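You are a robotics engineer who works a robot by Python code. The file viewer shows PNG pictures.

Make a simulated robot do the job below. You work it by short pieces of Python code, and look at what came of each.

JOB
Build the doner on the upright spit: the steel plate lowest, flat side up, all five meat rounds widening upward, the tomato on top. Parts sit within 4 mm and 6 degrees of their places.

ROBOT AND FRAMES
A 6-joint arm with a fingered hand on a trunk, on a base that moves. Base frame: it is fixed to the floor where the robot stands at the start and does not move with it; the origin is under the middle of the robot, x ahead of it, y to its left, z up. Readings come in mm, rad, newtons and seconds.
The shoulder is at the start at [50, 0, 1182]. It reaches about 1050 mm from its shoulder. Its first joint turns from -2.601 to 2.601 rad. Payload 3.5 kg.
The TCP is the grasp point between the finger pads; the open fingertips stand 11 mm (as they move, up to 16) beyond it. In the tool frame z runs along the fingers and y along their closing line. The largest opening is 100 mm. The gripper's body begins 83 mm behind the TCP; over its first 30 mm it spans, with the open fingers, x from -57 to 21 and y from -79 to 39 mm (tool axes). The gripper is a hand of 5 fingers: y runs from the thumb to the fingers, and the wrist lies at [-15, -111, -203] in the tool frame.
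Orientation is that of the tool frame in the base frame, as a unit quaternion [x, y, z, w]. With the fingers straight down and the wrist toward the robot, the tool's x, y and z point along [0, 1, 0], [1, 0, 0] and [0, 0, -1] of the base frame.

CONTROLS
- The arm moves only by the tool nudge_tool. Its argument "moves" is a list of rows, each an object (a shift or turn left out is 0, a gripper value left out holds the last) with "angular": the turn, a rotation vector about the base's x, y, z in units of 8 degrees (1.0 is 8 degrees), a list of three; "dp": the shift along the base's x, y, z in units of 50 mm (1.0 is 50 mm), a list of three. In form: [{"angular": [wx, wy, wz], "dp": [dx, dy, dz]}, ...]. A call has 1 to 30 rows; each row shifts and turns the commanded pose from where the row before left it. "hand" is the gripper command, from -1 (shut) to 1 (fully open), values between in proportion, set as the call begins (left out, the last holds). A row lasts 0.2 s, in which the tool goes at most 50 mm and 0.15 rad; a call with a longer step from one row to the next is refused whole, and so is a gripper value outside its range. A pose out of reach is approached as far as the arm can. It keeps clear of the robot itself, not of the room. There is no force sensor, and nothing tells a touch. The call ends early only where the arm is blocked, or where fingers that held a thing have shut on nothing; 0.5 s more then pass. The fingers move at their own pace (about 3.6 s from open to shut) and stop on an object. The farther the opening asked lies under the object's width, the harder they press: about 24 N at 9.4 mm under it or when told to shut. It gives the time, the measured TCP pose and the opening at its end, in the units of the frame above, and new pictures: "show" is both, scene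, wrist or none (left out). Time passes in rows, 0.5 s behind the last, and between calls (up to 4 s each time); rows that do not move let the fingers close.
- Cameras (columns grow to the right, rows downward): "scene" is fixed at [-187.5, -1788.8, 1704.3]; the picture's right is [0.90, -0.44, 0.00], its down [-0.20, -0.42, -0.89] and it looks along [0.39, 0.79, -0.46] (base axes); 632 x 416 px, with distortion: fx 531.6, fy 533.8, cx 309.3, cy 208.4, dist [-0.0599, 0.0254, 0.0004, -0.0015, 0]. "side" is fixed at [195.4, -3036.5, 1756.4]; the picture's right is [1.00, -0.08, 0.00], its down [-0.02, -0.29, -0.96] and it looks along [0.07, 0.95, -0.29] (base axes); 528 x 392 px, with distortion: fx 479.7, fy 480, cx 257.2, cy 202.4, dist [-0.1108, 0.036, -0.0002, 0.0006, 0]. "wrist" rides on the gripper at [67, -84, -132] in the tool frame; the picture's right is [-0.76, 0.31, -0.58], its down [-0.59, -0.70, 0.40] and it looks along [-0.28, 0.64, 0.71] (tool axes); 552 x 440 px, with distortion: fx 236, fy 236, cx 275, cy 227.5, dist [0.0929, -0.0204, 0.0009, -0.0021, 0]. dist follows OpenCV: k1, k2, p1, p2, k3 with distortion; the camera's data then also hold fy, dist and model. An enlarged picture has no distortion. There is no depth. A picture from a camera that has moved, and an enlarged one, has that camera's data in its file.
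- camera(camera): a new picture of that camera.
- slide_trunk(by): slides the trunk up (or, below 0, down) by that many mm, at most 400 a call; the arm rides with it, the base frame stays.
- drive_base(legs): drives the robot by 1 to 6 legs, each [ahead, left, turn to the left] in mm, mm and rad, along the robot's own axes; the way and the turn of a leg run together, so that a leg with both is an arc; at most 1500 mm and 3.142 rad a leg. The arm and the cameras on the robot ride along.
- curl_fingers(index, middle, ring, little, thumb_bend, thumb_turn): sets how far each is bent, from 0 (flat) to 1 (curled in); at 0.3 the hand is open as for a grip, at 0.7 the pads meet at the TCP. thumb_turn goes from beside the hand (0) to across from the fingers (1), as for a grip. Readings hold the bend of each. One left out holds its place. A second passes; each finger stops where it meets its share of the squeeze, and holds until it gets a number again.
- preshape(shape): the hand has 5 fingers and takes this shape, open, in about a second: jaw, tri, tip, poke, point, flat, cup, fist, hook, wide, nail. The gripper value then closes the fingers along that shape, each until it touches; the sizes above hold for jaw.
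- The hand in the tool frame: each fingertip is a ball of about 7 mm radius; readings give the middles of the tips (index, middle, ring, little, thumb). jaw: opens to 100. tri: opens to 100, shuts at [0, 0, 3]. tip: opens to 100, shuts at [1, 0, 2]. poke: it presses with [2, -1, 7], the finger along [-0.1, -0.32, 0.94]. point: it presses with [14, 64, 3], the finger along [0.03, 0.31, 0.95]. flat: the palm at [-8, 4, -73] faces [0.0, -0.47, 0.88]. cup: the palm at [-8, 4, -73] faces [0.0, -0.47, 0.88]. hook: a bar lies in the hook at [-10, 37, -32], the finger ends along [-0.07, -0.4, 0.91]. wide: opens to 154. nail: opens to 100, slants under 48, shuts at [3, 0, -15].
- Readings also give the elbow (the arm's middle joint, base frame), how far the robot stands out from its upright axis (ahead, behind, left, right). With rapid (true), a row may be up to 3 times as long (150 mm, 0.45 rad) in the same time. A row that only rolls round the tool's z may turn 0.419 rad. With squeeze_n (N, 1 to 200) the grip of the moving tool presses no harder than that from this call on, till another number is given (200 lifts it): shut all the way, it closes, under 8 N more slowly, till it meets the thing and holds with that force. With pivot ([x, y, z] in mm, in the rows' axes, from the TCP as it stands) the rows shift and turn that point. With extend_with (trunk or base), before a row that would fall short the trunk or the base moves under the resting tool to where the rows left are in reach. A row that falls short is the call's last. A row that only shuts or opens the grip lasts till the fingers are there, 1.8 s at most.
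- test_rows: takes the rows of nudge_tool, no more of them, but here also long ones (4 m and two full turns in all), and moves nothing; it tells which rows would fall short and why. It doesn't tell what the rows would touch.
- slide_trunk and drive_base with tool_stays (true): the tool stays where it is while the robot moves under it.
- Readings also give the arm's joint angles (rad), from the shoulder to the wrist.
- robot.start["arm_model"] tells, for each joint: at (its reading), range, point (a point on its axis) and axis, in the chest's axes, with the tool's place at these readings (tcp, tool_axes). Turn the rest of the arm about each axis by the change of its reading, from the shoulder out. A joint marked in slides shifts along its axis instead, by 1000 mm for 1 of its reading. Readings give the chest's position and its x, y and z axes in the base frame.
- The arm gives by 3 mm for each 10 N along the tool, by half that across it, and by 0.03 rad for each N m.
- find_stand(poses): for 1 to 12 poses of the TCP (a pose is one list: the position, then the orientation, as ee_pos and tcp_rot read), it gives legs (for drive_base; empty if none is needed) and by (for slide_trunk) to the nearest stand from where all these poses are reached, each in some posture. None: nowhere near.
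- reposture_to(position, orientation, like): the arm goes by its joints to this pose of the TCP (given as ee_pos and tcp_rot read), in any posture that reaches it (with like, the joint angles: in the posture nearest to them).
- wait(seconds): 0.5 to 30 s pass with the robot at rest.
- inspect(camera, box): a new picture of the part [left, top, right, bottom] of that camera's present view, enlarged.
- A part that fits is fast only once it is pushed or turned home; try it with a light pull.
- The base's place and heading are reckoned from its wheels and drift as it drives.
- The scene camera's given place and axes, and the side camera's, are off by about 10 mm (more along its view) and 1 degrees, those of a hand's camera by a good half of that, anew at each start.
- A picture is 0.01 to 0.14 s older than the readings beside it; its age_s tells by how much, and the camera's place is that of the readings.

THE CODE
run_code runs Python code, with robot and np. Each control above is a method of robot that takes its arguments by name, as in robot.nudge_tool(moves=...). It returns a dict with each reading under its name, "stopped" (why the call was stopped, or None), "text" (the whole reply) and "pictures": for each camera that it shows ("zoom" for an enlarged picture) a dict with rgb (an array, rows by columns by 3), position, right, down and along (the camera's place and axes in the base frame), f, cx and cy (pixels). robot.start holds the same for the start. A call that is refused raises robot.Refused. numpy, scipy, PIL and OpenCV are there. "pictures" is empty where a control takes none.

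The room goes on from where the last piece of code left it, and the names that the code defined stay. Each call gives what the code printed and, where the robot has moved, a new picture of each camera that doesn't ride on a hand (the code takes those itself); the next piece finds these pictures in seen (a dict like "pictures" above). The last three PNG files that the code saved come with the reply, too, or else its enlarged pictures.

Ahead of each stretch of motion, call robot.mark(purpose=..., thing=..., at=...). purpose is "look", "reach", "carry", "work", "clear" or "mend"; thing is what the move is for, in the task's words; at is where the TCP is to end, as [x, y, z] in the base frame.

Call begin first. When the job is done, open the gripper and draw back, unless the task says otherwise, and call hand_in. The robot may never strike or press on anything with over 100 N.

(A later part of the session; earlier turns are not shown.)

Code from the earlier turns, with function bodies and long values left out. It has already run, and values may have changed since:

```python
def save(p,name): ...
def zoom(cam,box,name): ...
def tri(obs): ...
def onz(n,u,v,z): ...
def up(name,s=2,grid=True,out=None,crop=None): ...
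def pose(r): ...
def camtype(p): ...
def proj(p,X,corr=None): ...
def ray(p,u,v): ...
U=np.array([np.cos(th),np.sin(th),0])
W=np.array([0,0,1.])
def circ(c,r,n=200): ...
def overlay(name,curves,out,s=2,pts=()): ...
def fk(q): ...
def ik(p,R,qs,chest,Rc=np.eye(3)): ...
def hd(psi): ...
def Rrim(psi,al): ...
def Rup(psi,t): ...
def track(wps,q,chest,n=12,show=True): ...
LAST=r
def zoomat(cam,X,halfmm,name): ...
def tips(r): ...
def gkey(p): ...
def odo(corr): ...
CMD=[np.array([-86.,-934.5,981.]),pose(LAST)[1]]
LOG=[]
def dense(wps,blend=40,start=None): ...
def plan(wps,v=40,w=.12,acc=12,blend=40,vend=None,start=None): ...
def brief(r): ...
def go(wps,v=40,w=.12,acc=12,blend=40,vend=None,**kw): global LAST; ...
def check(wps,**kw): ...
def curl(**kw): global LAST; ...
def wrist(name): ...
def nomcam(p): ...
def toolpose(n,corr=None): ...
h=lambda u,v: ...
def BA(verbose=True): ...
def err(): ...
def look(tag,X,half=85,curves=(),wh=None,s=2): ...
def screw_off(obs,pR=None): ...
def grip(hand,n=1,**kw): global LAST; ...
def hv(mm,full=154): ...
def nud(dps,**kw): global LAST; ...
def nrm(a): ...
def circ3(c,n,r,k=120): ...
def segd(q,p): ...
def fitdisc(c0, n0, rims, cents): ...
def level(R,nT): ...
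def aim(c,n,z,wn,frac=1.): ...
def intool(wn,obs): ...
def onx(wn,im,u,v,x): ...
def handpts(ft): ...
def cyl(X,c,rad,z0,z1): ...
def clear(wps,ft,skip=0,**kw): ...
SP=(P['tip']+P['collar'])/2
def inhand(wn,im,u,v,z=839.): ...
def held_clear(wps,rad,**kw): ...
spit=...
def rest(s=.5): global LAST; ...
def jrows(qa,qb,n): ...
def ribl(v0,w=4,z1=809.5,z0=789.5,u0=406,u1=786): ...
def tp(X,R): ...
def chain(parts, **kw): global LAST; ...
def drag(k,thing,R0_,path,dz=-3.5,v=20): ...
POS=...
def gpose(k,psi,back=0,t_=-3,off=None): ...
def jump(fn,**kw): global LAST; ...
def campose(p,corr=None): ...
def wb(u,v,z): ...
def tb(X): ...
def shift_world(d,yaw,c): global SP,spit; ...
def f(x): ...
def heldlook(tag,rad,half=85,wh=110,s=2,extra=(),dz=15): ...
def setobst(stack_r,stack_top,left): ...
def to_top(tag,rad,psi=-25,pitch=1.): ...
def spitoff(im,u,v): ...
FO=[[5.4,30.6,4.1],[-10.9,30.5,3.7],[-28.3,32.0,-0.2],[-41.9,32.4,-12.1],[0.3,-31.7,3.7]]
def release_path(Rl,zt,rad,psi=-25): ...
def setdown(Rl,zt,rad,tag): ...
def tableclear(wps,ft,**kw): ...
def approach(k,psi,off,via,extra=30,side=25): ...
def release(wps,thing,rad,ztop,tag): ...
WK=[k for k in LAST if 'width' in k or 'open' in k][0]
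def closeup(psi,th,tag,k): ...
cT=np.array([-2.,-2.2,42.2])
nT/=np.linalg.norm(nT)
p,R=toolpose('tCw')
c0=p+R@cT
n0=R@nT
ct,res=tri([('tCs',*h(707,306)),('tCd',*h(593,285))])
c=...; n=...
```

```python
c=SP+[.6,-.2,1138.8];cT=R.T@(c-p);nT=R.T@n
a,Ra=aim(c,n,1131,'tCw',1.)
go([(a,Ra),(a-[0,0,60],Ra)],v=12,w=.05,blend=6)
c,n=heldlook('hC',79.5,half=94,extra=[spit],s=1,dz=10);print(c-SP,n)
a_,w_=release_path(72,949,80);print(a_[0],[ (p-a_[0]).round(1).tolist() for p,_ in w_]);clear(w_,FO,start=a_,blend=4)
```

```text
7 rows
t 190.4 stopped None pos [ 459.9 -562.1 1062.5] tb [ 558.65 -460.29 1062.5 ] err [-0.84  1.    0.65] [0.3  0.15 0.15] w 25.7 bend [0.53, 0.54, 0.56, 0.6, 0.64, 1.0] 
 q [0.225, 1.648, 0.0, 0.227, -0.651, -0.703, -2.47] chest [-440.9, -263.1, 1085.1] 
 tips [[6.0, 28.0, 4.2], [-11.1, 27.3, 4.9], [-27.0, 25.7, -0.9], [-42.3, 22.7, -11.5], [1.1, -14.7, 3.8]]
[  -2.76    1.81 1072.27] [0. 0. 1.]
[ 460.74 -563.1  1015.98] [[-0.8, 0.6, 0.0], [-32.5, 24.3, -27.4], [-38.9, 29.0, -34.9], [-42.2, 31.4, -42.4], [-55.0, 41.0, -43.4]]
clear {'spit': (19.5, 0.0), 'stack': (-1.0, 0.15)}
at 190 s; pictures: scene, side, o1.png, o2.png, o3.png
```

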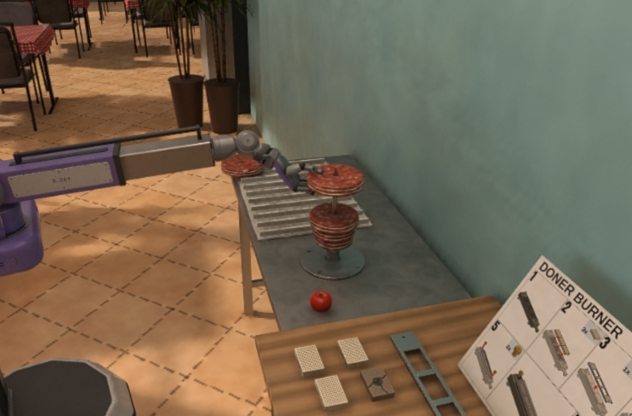

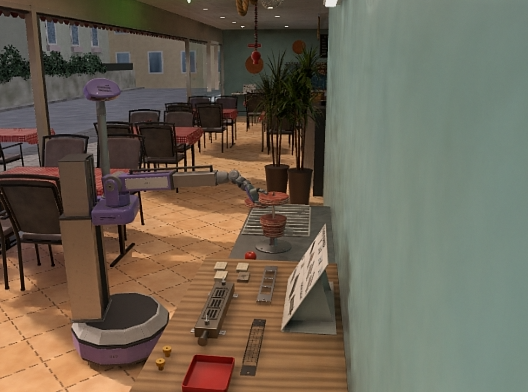

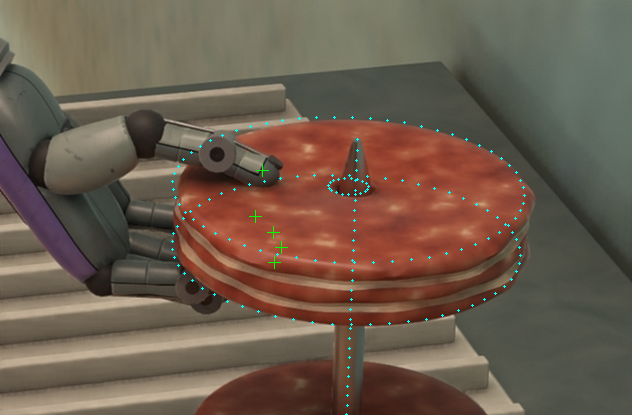

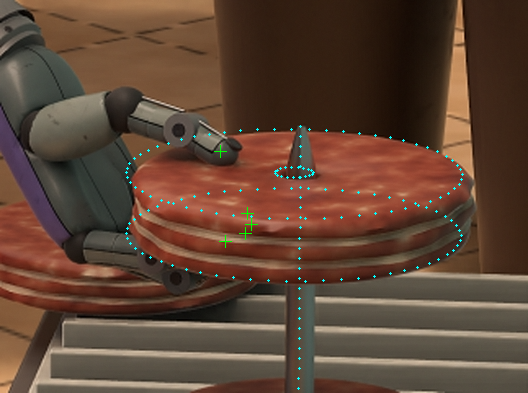

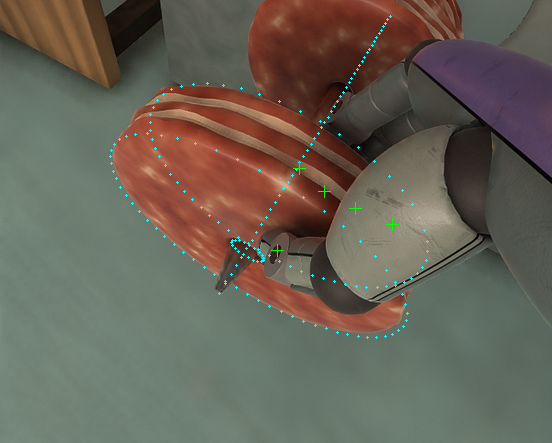

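```python
wrel=setdown(72,950,80,'sC')
```

```text
stop z 1016.9782583690333
clear {'spit': (19.5, 0.0), 'stack': (-0.4, 0.15)}
7 rows
t 192.2 stopped None pos [ 461.  -563.3 1016.6] tb [ 559.97 -461.24 1016.6 ] err [ 0.26 -0.2  -0.38] [0.3  0.15 0.15] w 26.0 bend [0.53, 0.54, 0.56, 0.6, 0.64, 1.0] 
 q [0.225, 1.583, 0.0, 0.225, -0.702, -0.654, -2.405] chest [-440.9, -263.1, 1085.1] 
 tips [[6.0, 28.0, 4.2], [-11.1, 27.3, 4.9], [-27.0, 25.7, -0.9], [-40.7, 23.5, -11.7], [1.1, -14.7, 3.8]]
at 192 s; pictures: scene, side, o1.png, o2.png, o3.png
```

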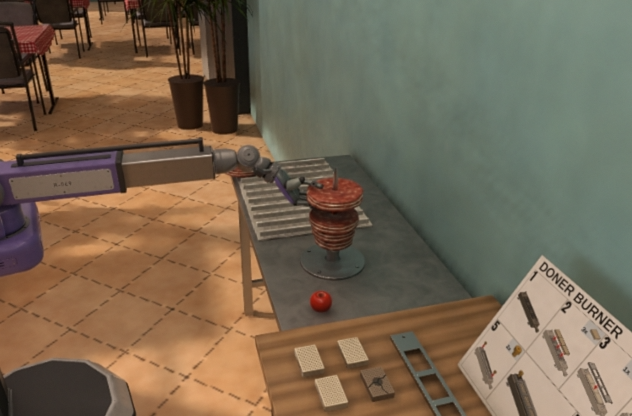

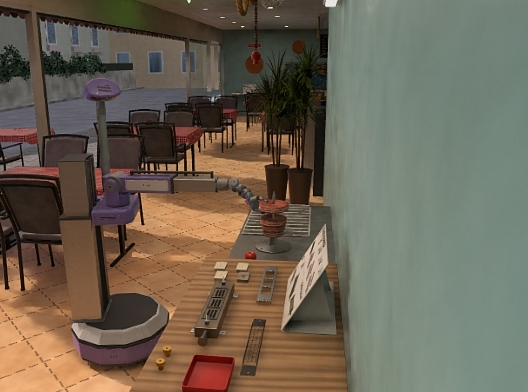

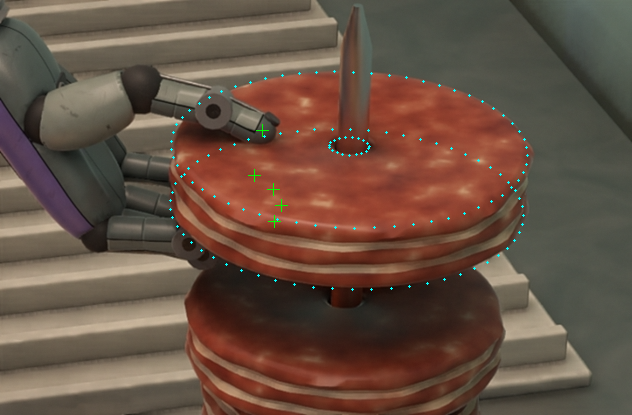

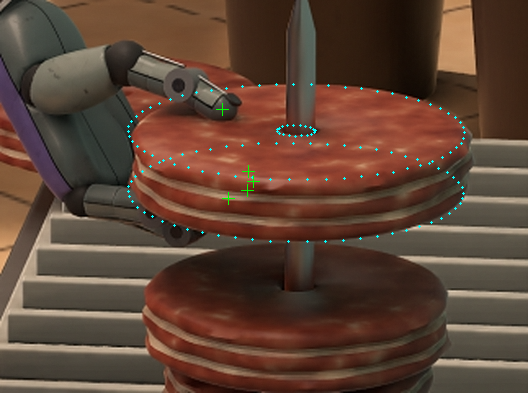

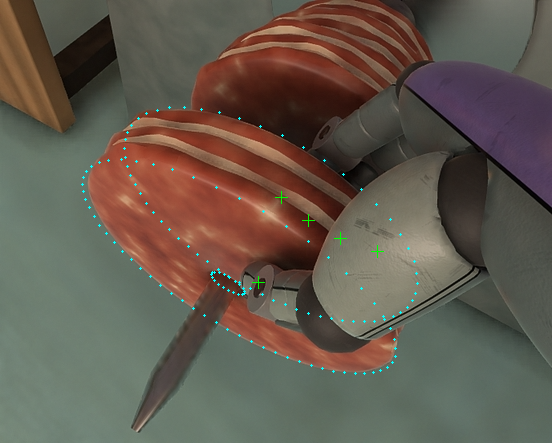

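```python
release(wrel,'fourth meat round',80,980.5,'rC')
setobst(80,981,'B')
for psi,off in [(4,41),(10,41),(0,41),(14,42)]:
    wB=approach('B',psi,off,[(wb(345,0,885),Rup(-4,-1))],22,30)
    print(psi,off,[tb(p).round(0).tolist() for p,R in wB])
    rows=check(wB,v=42,acc=8,blend=15,vend=3);clear(wB[:-1],FO,blend=15);clear(wB,FO,blend=15);tableclear(wB,FO,blend=15);print(robot.test_rows(moves=rows)['text'][:22])
```

```text
13 rows
t 200.1 stopped None pos [ 405.4 -523.7  974.9] tb [ 497.51 -433.72  974.9 ] err [-0.35 -1.59  1.33] [0.18 0.21 0.39] w 49.0 bend [0.51, 0.5, 0.51, 0.53, 0.5, 1.0] 
 q [0.182, 1.517, 0.0, 0.166, -0.801, -0.637, -2.279] chest [-442.9, -261.7, 1083.6] 
 tips [[6.6, 31.0, 3.5], [-10.8, 32.2, 3.8], [-28.1, 32.4, 0.5], [-41.8, 32.0, -13.5], [0.0, -32.0, 3.3]]
4 41 [[345.0, -0.0, 885.0], [322.0, 177.0, 831.0], [328.0, 208.0, 828.0], [391.0, 212.0, 828.0]]
28 rows; q min [-0.657, 1.371, 0.111, -0.871, -0.838, -2.264] max [0.176, 1.513, 0.294, -0.816, -0.636, -1.922] end [-0.606, 1.384, 0.294, -0.842, -0.807, -1.98] dq [0.06 0.01 0.02 0.01 0.02 0.02]
clear {'stack': (14.7, 0.0), 'B': (8.6, 0.99)}
clear {'stack': (14.7, 0.0), 'B': (-1.3, 0.99)}
table/base/rib clearance [1.77 0.94 4.04] [0.99 0.99 0.99] first 70% [62.15 66.26 57.94]
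every row is in reach

10 41 [[345.0, -0.0, 885.0], [324.0, 166.0, 831.0], [330.0, 197.0, 828.0], [392.0, 208.0, 828.0]]
27 rows; q min [-0.625, 1.365, 0.111, -0.836, -0.808, -2.264] max [0.176, 1.513, 0.277, -0.776, -0.636, -2.018] end [-0.58, 1.38, 0.277, -0.776, -0.712, -2.104] dq [0.06 0.01 0.02 0.01 0.02 0.02]
clear {'stack': (14.7, 0.0), 'B': (8.6, 0.99)}
clear {'stack': (14.7, 0.0), 'B': (-1.3, 0.99)}
table/base/rib clearance [1.52 0.8  2.28] [0.99 0.99 0.99] first 70% [62.46 66.23 57.94]
every row is in reach

0 41 [[345.0, -0.0, 885.0], [321.0, 185.0, 831.0], [327.0, 215.0, 828.0], [390.0, 215.0, 828.0]]
28 rows; q min [-0.676, 1.375, 0.111, -0.897, -0.907, -2.264] max [0.176, 1.513, 0.306, -0.816, -0.636, -1.854] end [-0.621, 1.387, 0.306, -0.873, -0.872, -1.91] dq [0.06 0.01 0.02 0.02 0.02 0.04]
clear {'stack': (14.7, 0.0), 'B': (8.6, 0.99)}
clear {'stack': (14.7, 0.0), 'B': (-1.3, 0.99)}
table/base/rib clearance [1.7  1.17 4.99] [0.99 0.99 0.99] first 70% [61.55 65.91 57.94]
every row is in reach

14 42 [[345.0, -0.0, 885.0], [326.0, 159.0, 831.0], [332.0, 190.0, 828.0], [392.0, 205.0, 828.0]]
27 rows; q min [-0.601, 1.361, 0.111, -0.836, -0.806, -2.264] max [0.176, 1.513, 0.267, -0.717, -0.636, -2.022] end [-0.562, 1.377, 0.267, -0.717, -0.651, -2.202] dq [0.06 0.02 0.02 0.02 0.03 0.03]
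clear {'stack': (14.7, 0.0), 'B': (8.6, 0.99)}
clear {'stack': (14.7, 0.0), 'B': (-0.9, 0.99)}
table/base/rib clearance [1.8  0.8  1.87] [0.99 0.99 0.99] first 70% [62.54 66.08 57.94]
every row is in reach
at 200 s; pictures: scene, side, o1.png, o2.png, o3.png
```

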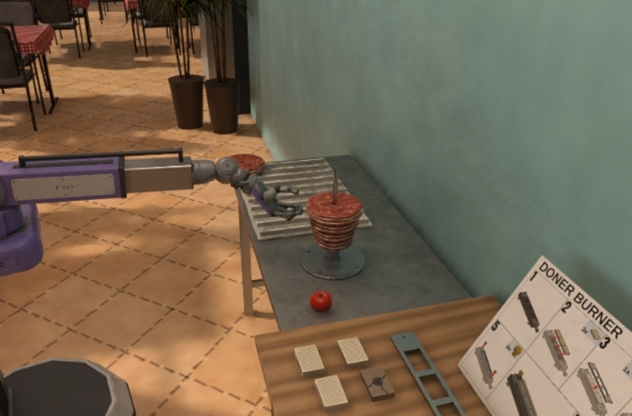

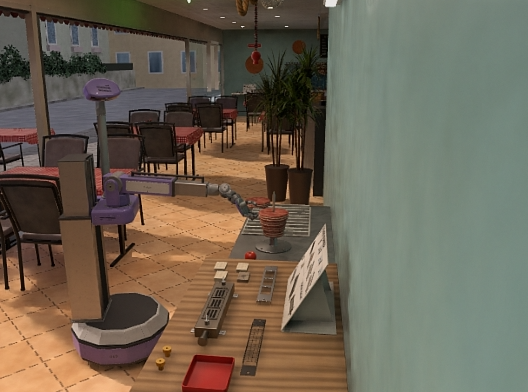

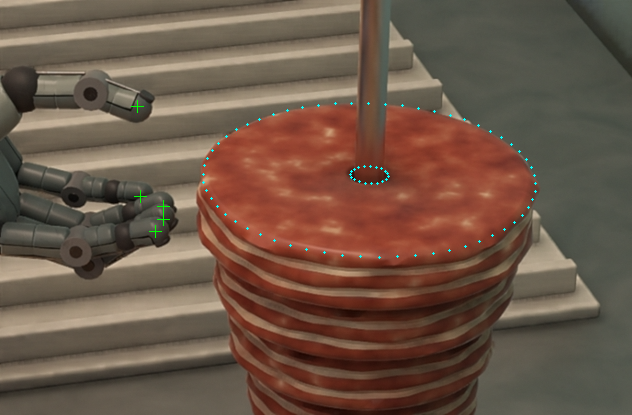

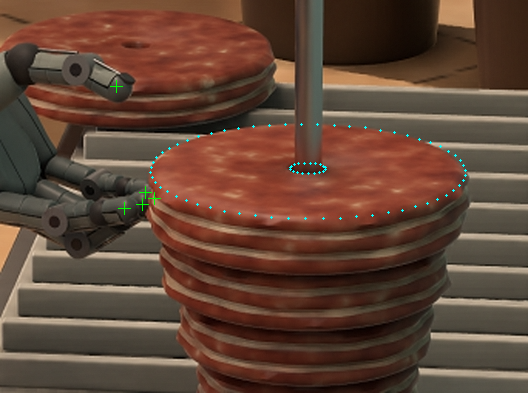

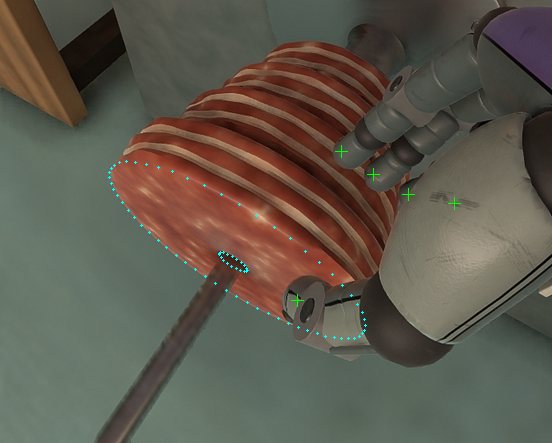

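```python
wB=approach('B',4,42.5,[(wb(345,0,885),Rup(-4,-1))],22,30)
wB=[(p+4*hd(-86)-[0,0,.6],R) for p,R in wB]
clear(wB,FO,blend=15);tableclear(wB,FO,blend=15)
robot.mark(purpose='reach',thing='largest meat round',at=wB[-1][0].tolist())
r=go(wB,v=42,acc=8,blend=15,vend=3)
c=POS['B'];look('gB',c-25*U-[0,0,15],108,[circ(c,9,20),circ(c-[0,0,.5],87.5,60),circ(c-[0,0,30],87.5,60)],wh=130,s=1)
p,R=toolpose('gBw');print(p,tb(p),R.T@(c-p))
```

```text
clear {'stack': (14.7, 0.0), 'B': (-0.8, 0.99)}
table/base/rib clearance [1.68 0.68 5.26] [0.99 0.99 0.99] first 70% [61.22 65.49 57.54]
27 rows
t 206.0 stopped None pos [428.4 127.3 826. ] tb [388.25 208.46 826.  ] err [-1.4   0.81 -1.8 ] [-0.46  0.03  0.13] w 49.0 bend [0.51, 0.51, 0.51, 0.53, 0.51, 1.0] 
 q [-0.599, 1.384, 0.0, 0.29, -0.843, -0.808, -1.984] chest [-441.7, -261.5, 1083.9] 
 tips [[6.6, 31.0, 3.5], [-11.5, 30.6, 3.8], [-28.1, 32.4, 0.5], [-41.8, 32.0, -13.5], [0.0, -32.0, 3.3]]
[429.05 125.58 827.05] [389.23 206.91 827.05] [-12.07 -12.04  43.69]
at 206 s; pictures: scene, side, o1.png, o2.png, o3.png
```

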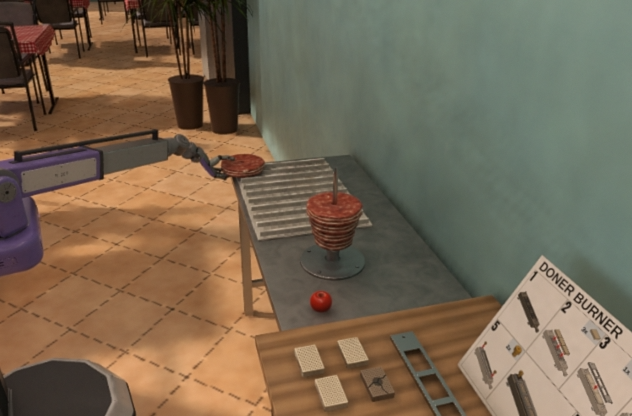

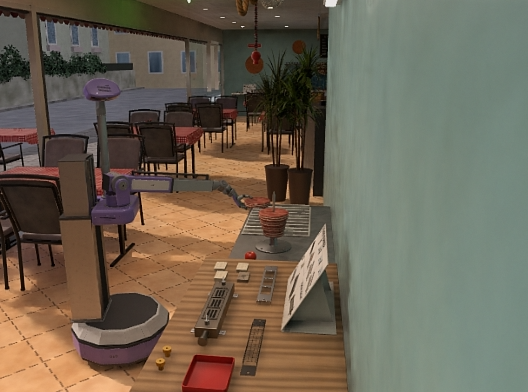

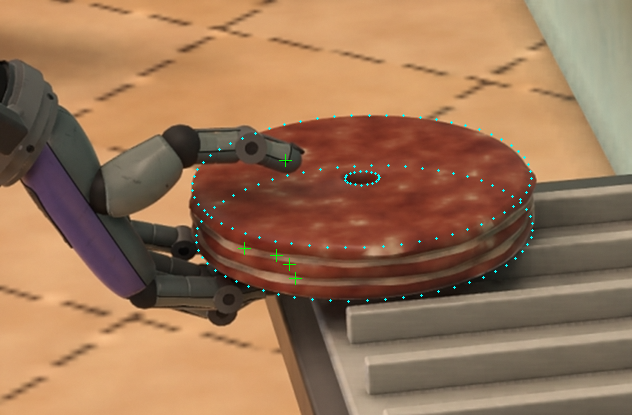

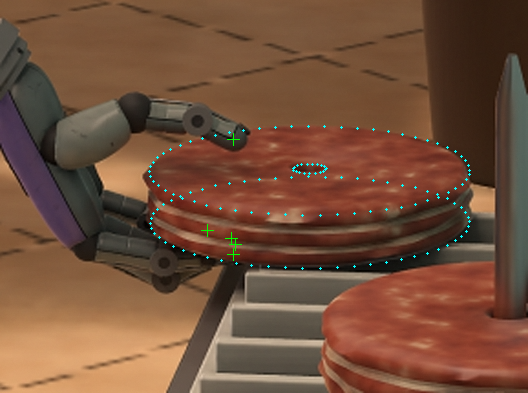

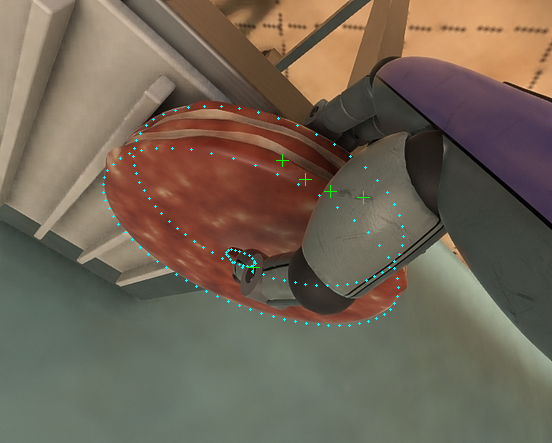

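```python
def closeup(psi,th,tag,k,up=0,nz=5):
    tipT=np.array([0,28,4.]);tip=CMD[0]+CMD[1]@tipT;R1=Rup(psi,th)
    chain([([(tip-R1@tipT+[0,0,up],R1)],dict(v=20,w=.07,acc=200,blend=0)),(nz,None)],hand=-1)
    wrist(tag+'w');p,R=toolpose(tag+'w');return R.T@(POS[k]-p),R.T@W
cT,nT=closeup(4,-10,'cB','B',up=2.5,nz=6);print(cT,nT)
if 20<LAST[WK]<31:
    robot.mark(purpose='carry',thing='largest meat round',at=(SP+[0,0,1050]-48*hd(-25)).tolist())
    go([(CMD[0]+[0,0,45],None)],v=12,acc=3)
c,n=heldlook('lB',87.5,half=108,wh=130,s=2)
```

```text
9 rows
t 208.2 stopped None pos [424.8 127.9 829. ] tb [384.6  208.32 829.  ] err [-0.24  0.76 -0.18] [-0.28  0.19 -0.09] w 29.1 bend [0.55, 0.54, 0.55, 0.58, 0.63, 1.0] 
 q [-0.62, 1.335, 0.0, 0.283, -1.124, -0.749, -1.744] chest [-441.6, -261.6, 1083.9] 
 tips [[6.0, 26.8, 3.2], [-11.1, 26.2, 3.1], [-26.8, 26.9, -0.3], [-42.7, 25.0, -11.2], [0.2, -14.3, 2.0]]
[-11.72  -1.95  50.68] [ 0.   -0.99  0.17]
8 rows
t 210.9 stopped None pos [424.8 127.2 873. ] tb [384.74 207.64 873.  ] err [-0.24  0.06 -1.18] [-0.11  0.35 -0.03] w 29.1 bend [0.53, 0.54, 0.55, 0.59, 0.64, 1.0] 
 q [-0.618, 1.395, 0.0, 0.272, -1.065, -0.773, -1.82] chest [-441.5, -260.2, 1083.7] 
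 tips [[5.7, 28.3, 4.4], [-11.6, 28.4, 3.3], [-27.5, 26.8, 0.2], [-42.8, 23.3, -10.8], [0.7, -14.3, 1.2]]
at 211 s; pictures: scene, side, o1.png, o2.png, o3.png
```

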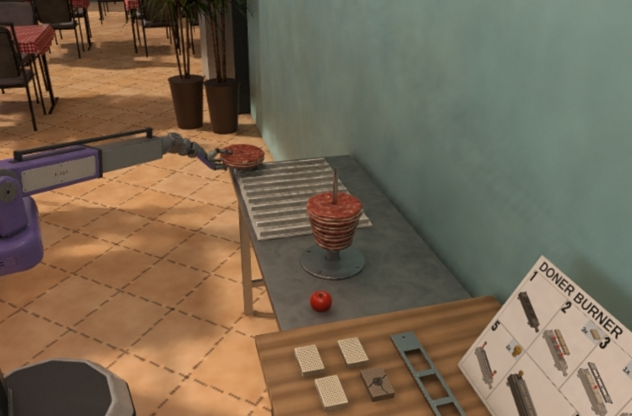

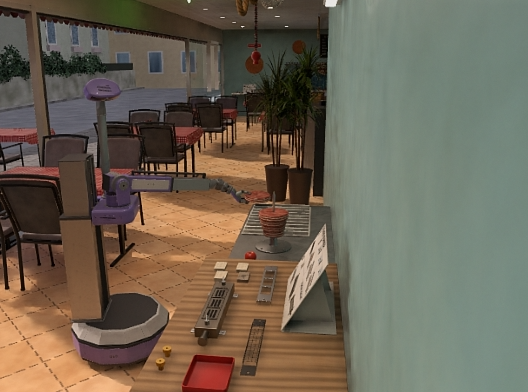

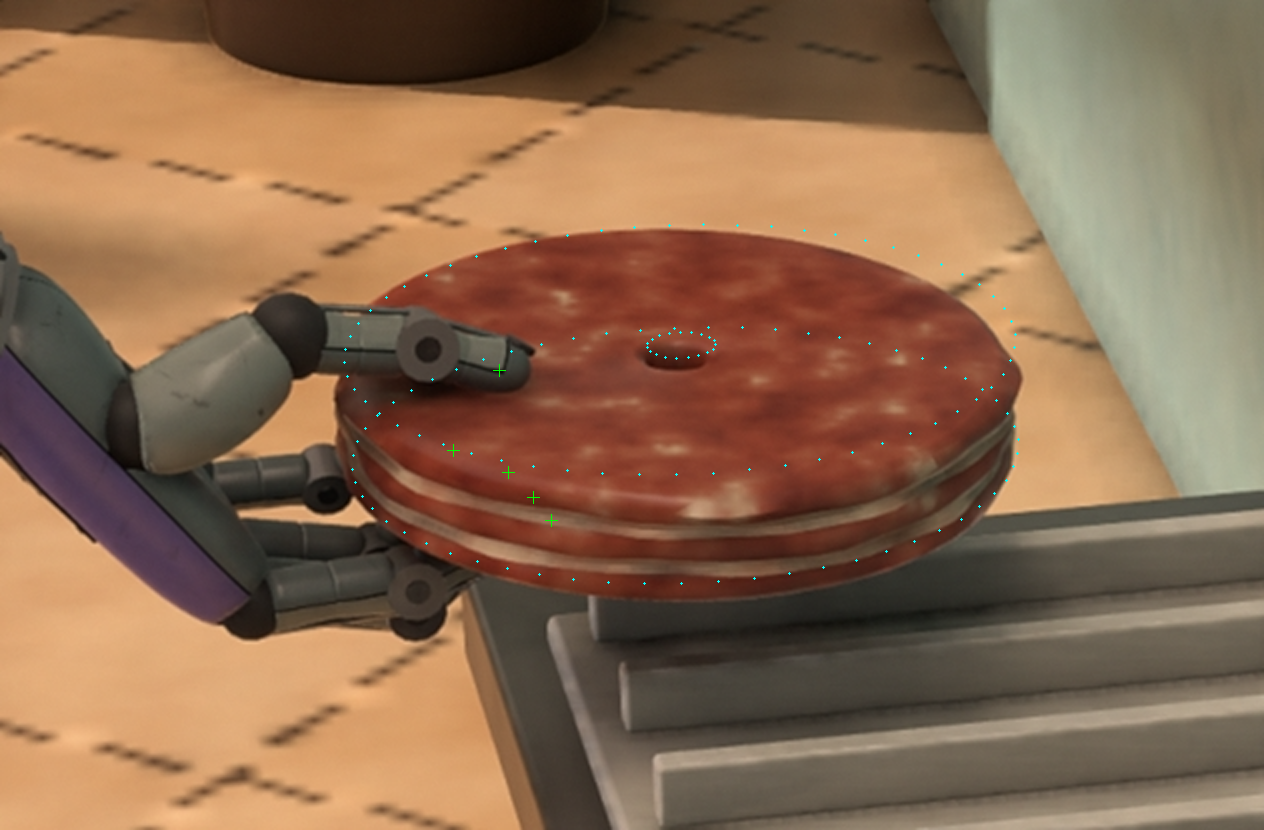

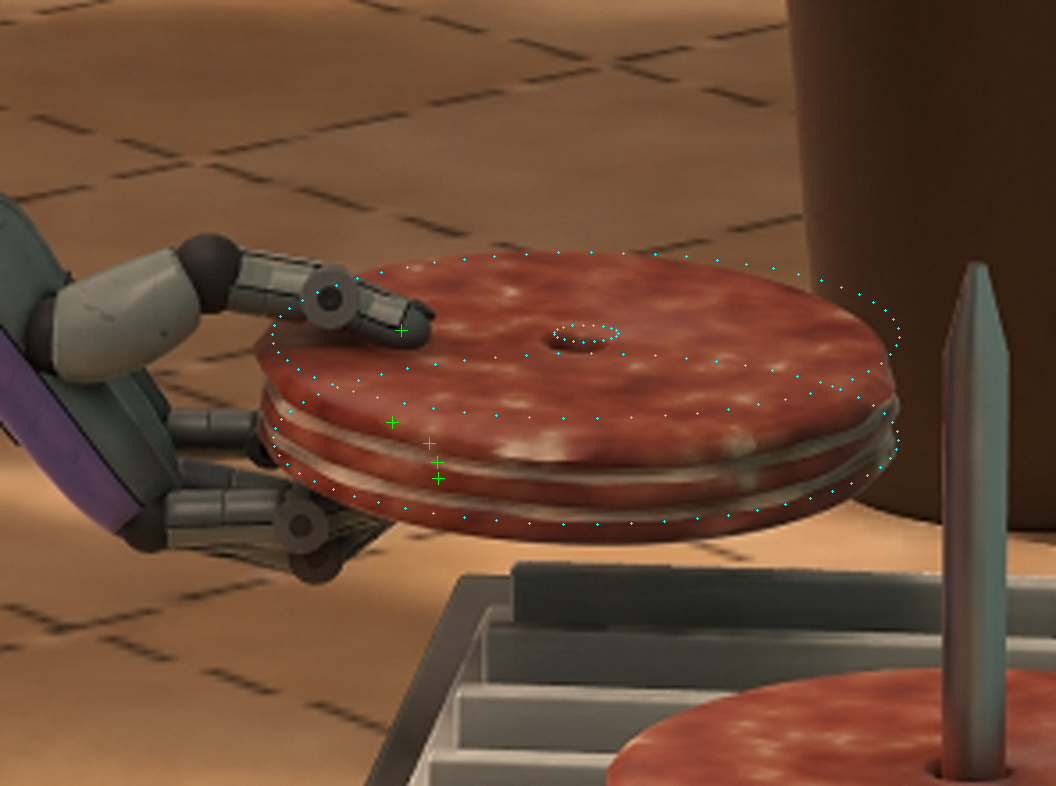

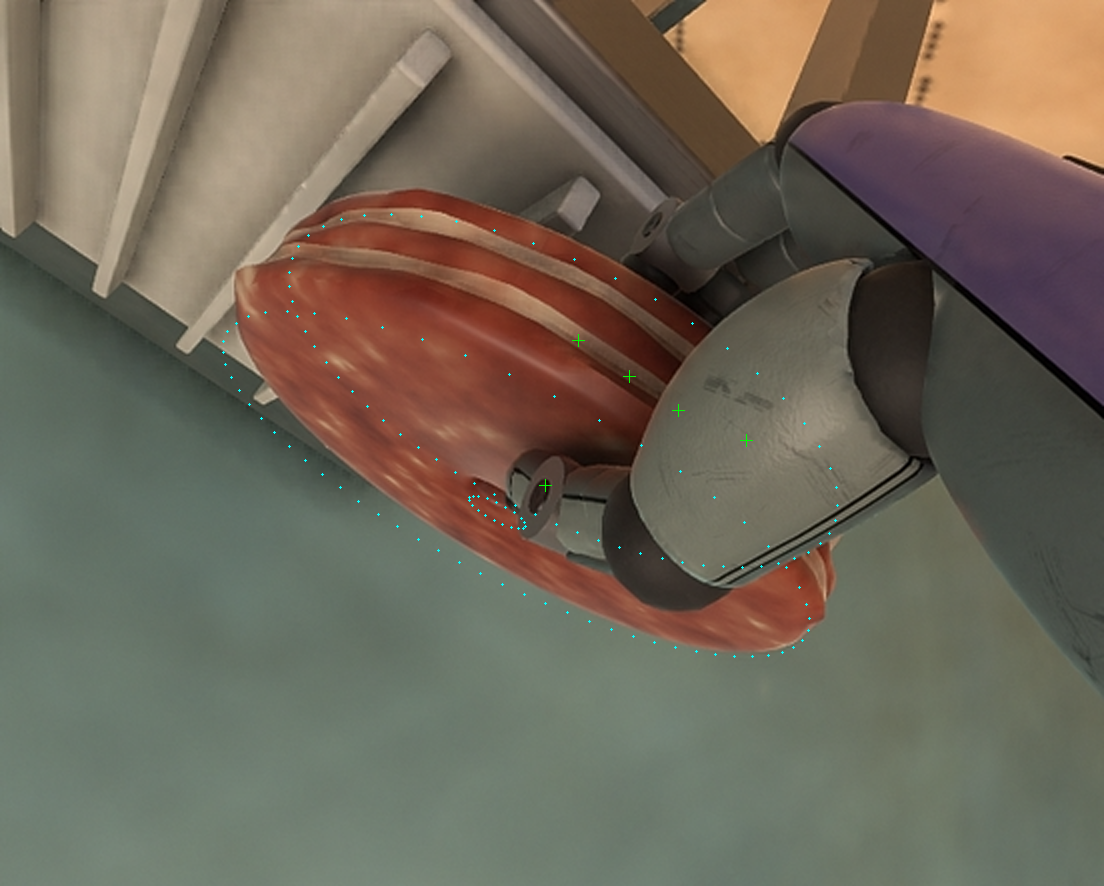

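```python
p,R=toolpose('lBw');c0=p+R@cT;n0=R@nT;ct,res=tri([('lBs',*h(674,355)),('lBd',*h(577,342))]);print(c0,n0,ct,res)
c,n=fitdisc(c0,n0,[('lBs',87.5,1,[(450,263),(540,239),(660,229),(770,237),(870,259),(950,296)]),('lBs',87.5,30.5,[(470,573),(570,594),(690,602),(820,589),(930,552)]),
 ('lBd',87.5,1,[(400,262),(480,251),(560,250),(680,256),(780,281),(850,313)]),('lBd',87.5,30.5,[(380,517),(480,537),(590,544),(700,538),(800,517)]),
 ('lBz',87.5,1,[(300,419),(370,483),(450,541),(550,597),(680,644),(750,652)]),('lBz',87.5,30.5,[(470,202),(560,234),(640,277)])],[('lBs',0,674,355),('lBd',0,577,342)])
print(R.T@(c-p),R.T@n, cT,nT)
```

```text
[475.17 131.16 883.4 ] [ 0. -0.  1.] [473.2 131.4 881.1] [0.1, 0.1]
centre [472.3  130.66 881.61] n [0.033, -0.04, 0.999] tilt 2.9 res [-1.5 -0.2  0.3 -0.1 -0.5 -1.5 -0.2 -0.6 -0.2 -0.2 -1.   0.3  1.3  1.   2.6  0.5 -0.9 -0.4  0.1 -0.2 -0.6 -1.5 -2.4 -0.8  0.7  1.2 -0.4 -2.6  1.3  0.6 -0.5
 -1.2  0.  -1.4 -0.5]
[-10.83  -0.66  47.64] [ 0.04 -0.98  0.2 ] [-11.72  -1.95  50.68] [ 0.   -0.99  0.17]
at 211 s; pictures: none, as the robot has not moved
```

```python
cT=np.array([-11.3,-.3,47.8]);nT=np.array([.03,-.975,.22]);nT/=np.linalg.norm(nT)
setobst(80,981,'');to_top('tB',87.5,psi=-25,pitch=.5)
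```

```text
29 rows; q min [-0.622, 1.39, 0.176, -1.076, -0.849, -2.493] max [0.234, 1.754, 0.271, -0.621, -0.701, -1.809] end [0.234, 1.722, 0.221, -0.621, -0.701, -2.493] dq [0.05 0.03 0.01 0.03 0.03 0.04]
clear {'spit': (23.3, 0.99)}
bottom over tip 13.5
every row is in reach
fingertips at the last pose, as now bent (base frame): [[455.0, -579.0, 1101.0], [464.0, -565.0, 1100.0], [471.0, -550.0, 1101.0], [472.0, -530.0, 1101.0], [450.0, -567.0, 1141.0
29 rows
t 217.2 stopped None pos [ 451.7 -567.  1127.4] tb [ 551.61 -466.75 1127.4 ] err [ 0.09  0.45 -0.72] [0.25 0.4  0.05] w 28.1 bend [0.54, 0.53, 0.54, 0.58, 0.64, 1.0] 
 q [0.236, 1.726, 0.0, 0.222, -0.618, -0.71, -2.496] chest [-441.4, -264.0, 1083.1] 
 tips [[6.2, 26.4, 4.4], [-11.3, 28.5, 4.3], [-26.6, 26.6, 0.1], [-43.3, 25.4, -12.1], [0.2, -14.7, 3.3]]
[  -0.42    0.73 1137.89] [-0.  0.  1.]
at 217 s; pictures: scene, side, o1.png, o2.png, o3.png
```

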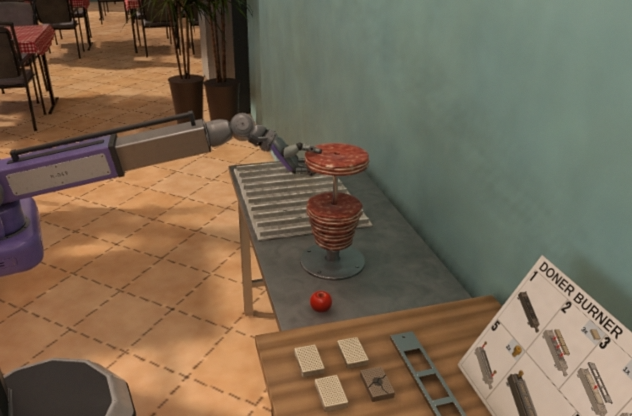

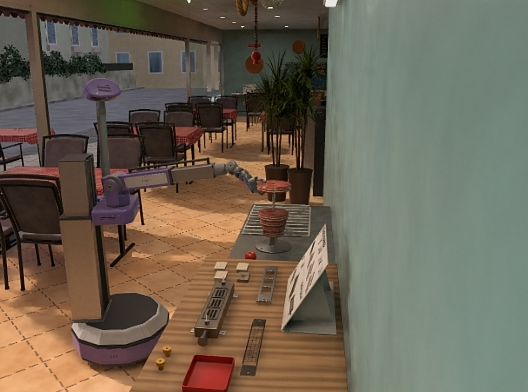

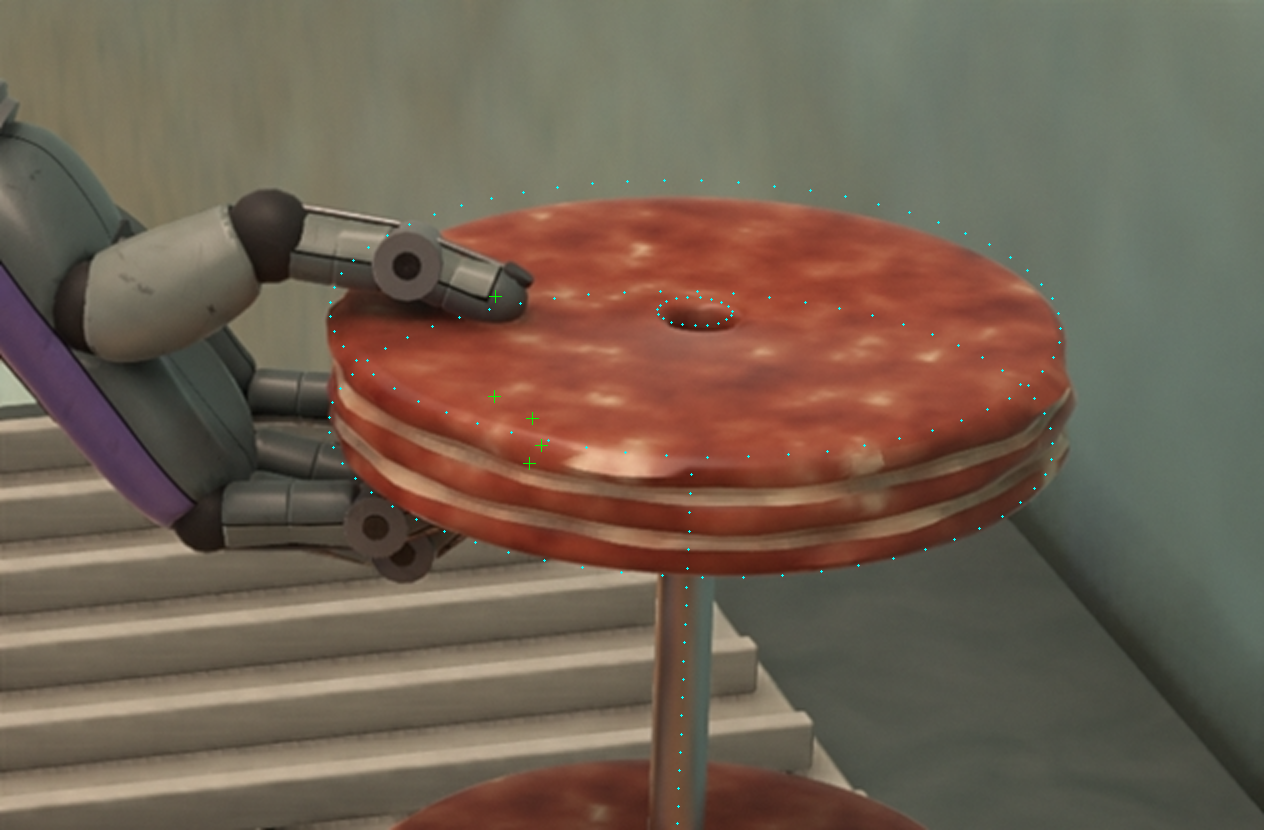

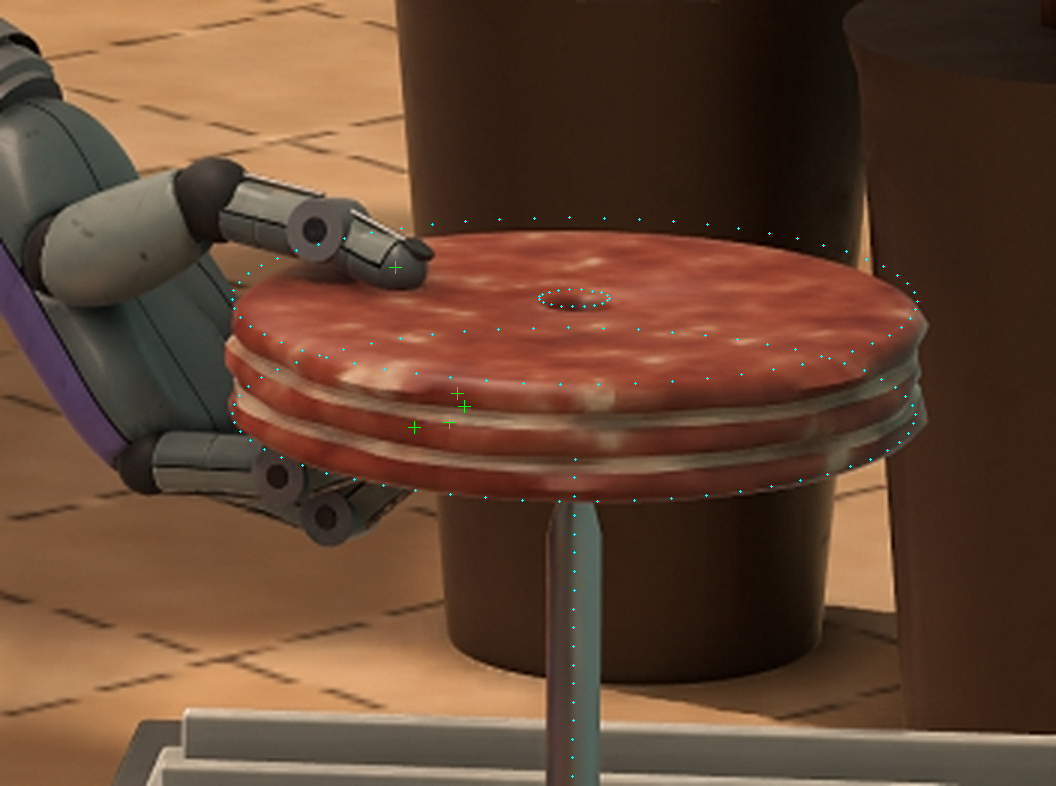

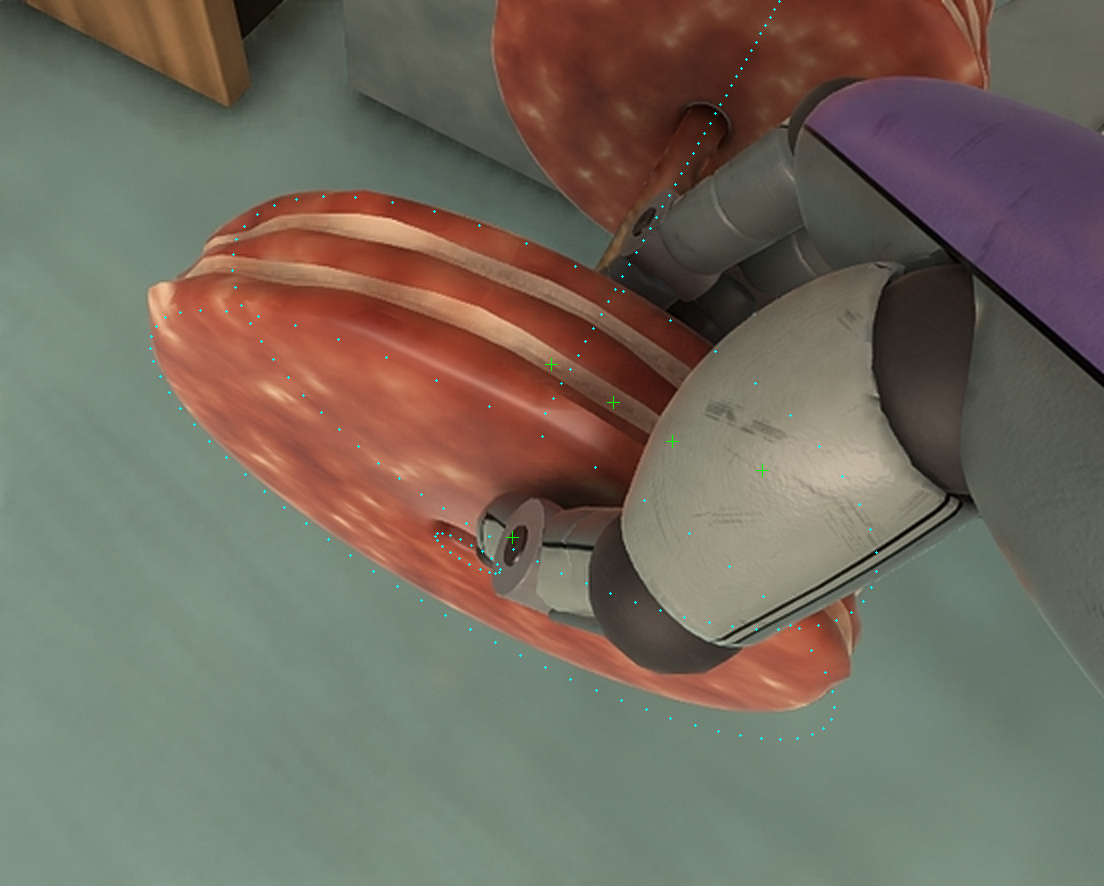

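```python
p,R=toolpose('tBw');c0=p+R@cT;n0=R@nT;ct,res=tri([('tBs',*h(699,316)),('tBd',*h(575,301))]);print(c0-SP,n0,ct-SP,res)
print(spitoff('tBs',699,316),spitoff('tBd',575,301),'spit itself',spitoff('tBs',684,630),spitoff('tBd',574,600))
c,n=fitdisc(c0,n0,[('tBs',87.5,1,[(470,224),(540,207),(620,198),(710,197),(820,208),(920,233),(1000,265)]),('tBs',87.5,30.5,[(500,546),(600,566),(720,575),(840,568),(960,538)]),
 ('tBd',87.5,1,[(290,264),(470,233),(570,230),(720,240),(840,265)]),('tBd',87.5,30.5,[(380,482),(480,496),(590,501),(700,498),(800,483),(880,459)]),
 ('tBz',87.5,1,[(220,444),(320,523),(420,586),(540,648),(700,705),(770,711)]),('tBz',87.5,30.5,[(440,210),(530,241),(620,285)])],[('tBs',0,699,316),('tBd',0,575,301)])
print(c-SP,R.T@(c-p),R.T@n, cT,nT)
```

```text
[  -0.15   -0.29 1136.66] [-0. -0.  1.] [  -0.45   -1.65 1137.6 ] [0.1, 0.1]
[ 0.41 -0.24  0.  ] [-0.17  0.02 -0.  ] spit itself [-0.14  0.08 -0.  ] [ 0.14 -0.02  0.  ]
centre [ 496.48 -585.52 1136.44] n [0.018, 0.025, 1.0] tilt 1.7 res [-2.5 -0.5  0.5  1.   1.  -0.2  0.1 -1.2 -0.8 -0.2  0.  -0.8 -0.7  1.5  2.2  2.1  0.9 -0.2  0.4  0.3  0.5 -1.  -1.5 -1.3 -1.4 -1.2 -0.8 -1.2 -4.1  1.   0.5
 -0.3 -1.6  0.   0.4  1. ]
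[   0.13    0.83 1136.44] [-12.37  -0.22  47.32] [-0.   -0.98  0.22] [-11.3  -0.3  47.8] [ 0.03 -0.98  0.22]
at 217 s; pictures: none, as the robot has not moved
```

```python
c=SP+[0.1,-.3,1137.];cT=R.T@(c-p);nT=R.T@n
a,Ra=aim(c,n,1131,'tBw',.9)
go([(a,Ra),(a-[0,0,56],Ra)],v=12,w=.05,blend=6)
c,n=heldlook('hB',87.5,half=102,extra=[spit],s=1,dz=20);print(c-SP,n)
a_,w_=release_path(80,982,88);print(a_[0],[ (p-a_[0]).round(1).tolist() for p,_ in w_]);clear(w_,FO,start=a_,blend=4)
```

```text
7 rows
t 218.9 stopped None pos [ 451.  -567.5 1065.1] tb [ 551.03 -467.38 1065.1 ] err [-0.68 -0.6  -0.74] [-0.15  0.28  0.06] w 28.0 bend [0.54, 0.54, 0.55, 0.59, 0.64, 1.0] 
 q [0.239, 1.637, 0.0, 0.213, -0.674, -0.628, -2.402] chest [-441.4, -263.9, 1083.0] 
 tips [[6.2, 26.4, 4.4], [-11.3, 28.5, 4.3], [-26.6, 26.6, 0.1], [-42.6, 23.6, -11.8], [0.2, -14.7, 3.3]]
[  -1.07    0.06 1076.44] [-0.    0.01  1.  ]
[ 451.68 -566.9  1049.89] [[-2.5, 1.9, 0.0], [-36.2, 27.0, -29.5], [-42.6, 31.8, -37.0], [-45.8, 34.2, -44.5], [-58.7, 43.7, -45.5]]
clear {'spit': (22.3, 0.0), 'stack': (-2.3, 0.15)}
at 219 s; pictures: scene, side, o1.png, o2.png, o3.png
```

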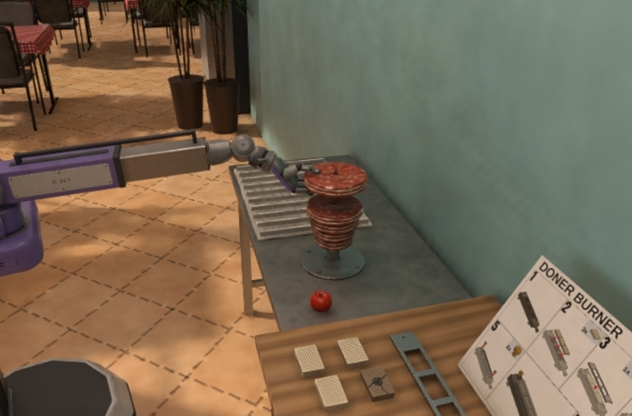

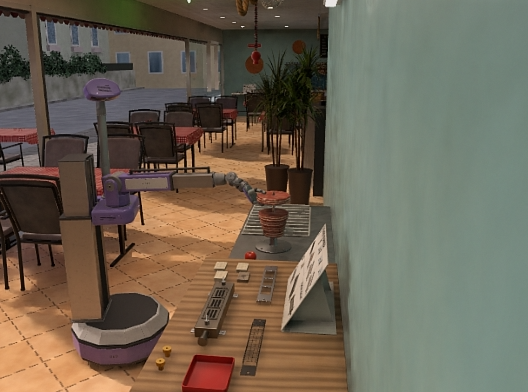

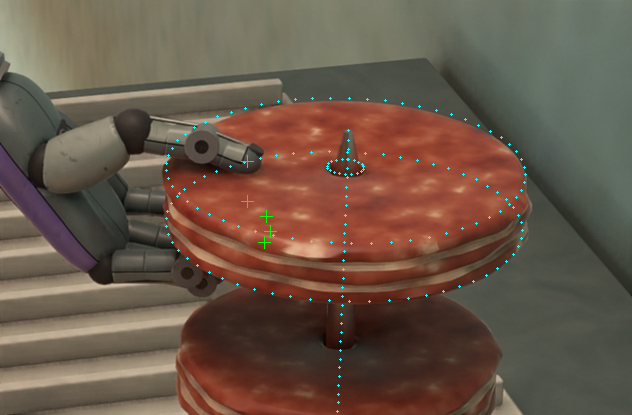

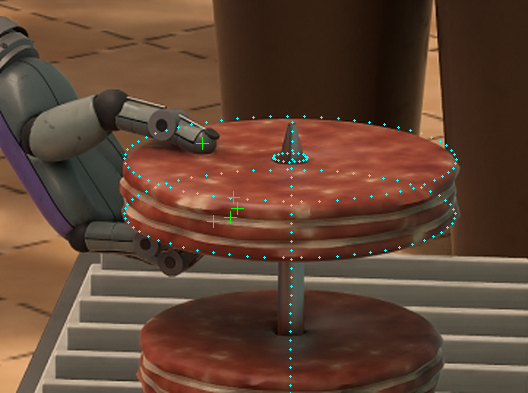

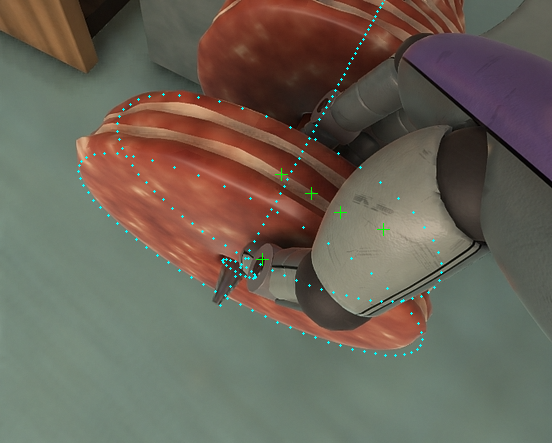

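```python
wrel=setdown(80,985,88,'sB')
release(wrel,'largest meat round',88,1012.5,'rB')
```

```text
stop z 1052.8857708997919
clear {'spit': (22.3, 0.0), 'stack': (0.3, 0.23)}
4 rows
t 220.2 stopped None pos [ 450.  -566.9 1051.9] tb [ 549.93 -466.99 1051.9 ] err [-1.68  0.   -0.99] [-0.15  0.28  0.06] w 28.0 bend [0.54, 0.54, 0.55, 0.59, 0.64, 1.0] 
 q [0.237, 1.618, 0.0, 0.213, -0.691, -0.614, -2.379] chest [-441.4, -263.9, 1083.0] 
 tips [[6.2, 26.4, 4.4], [-11.3, 28.5, 4.3], [-26.6, 26.6, 0.1], [-42.6, 23.6, -11.8], [0.2, -14.7, 3.3]]
14 rows
t 228.9 stopped None pos [ 392.3 -521.8 1005.2] tb [ 484.29 -434.51 1005.2 ] err [-0.73  1.38 -2.18] [0.15 0.19 0.35] w 50.9 bend [0.5, 0.51, 0.51, 0.51, 0.5, 1.0] 
 q [0.19, 1.546, 0.0, 0.147, -0.808, -0.593, -2.231] chest [-441.6, -262.5, 1083.1] 
 tips [[5.4, 32.0, 3.4], [-11.0, 30.8, 3.5], [-28.1, 32.4, -0.6], [-43.8, 33.0, -12.9], [-0.1, -32.0, 2.6]]
at 229 s; pictures: scene, side, o1.png, o2.png, o3.png
```

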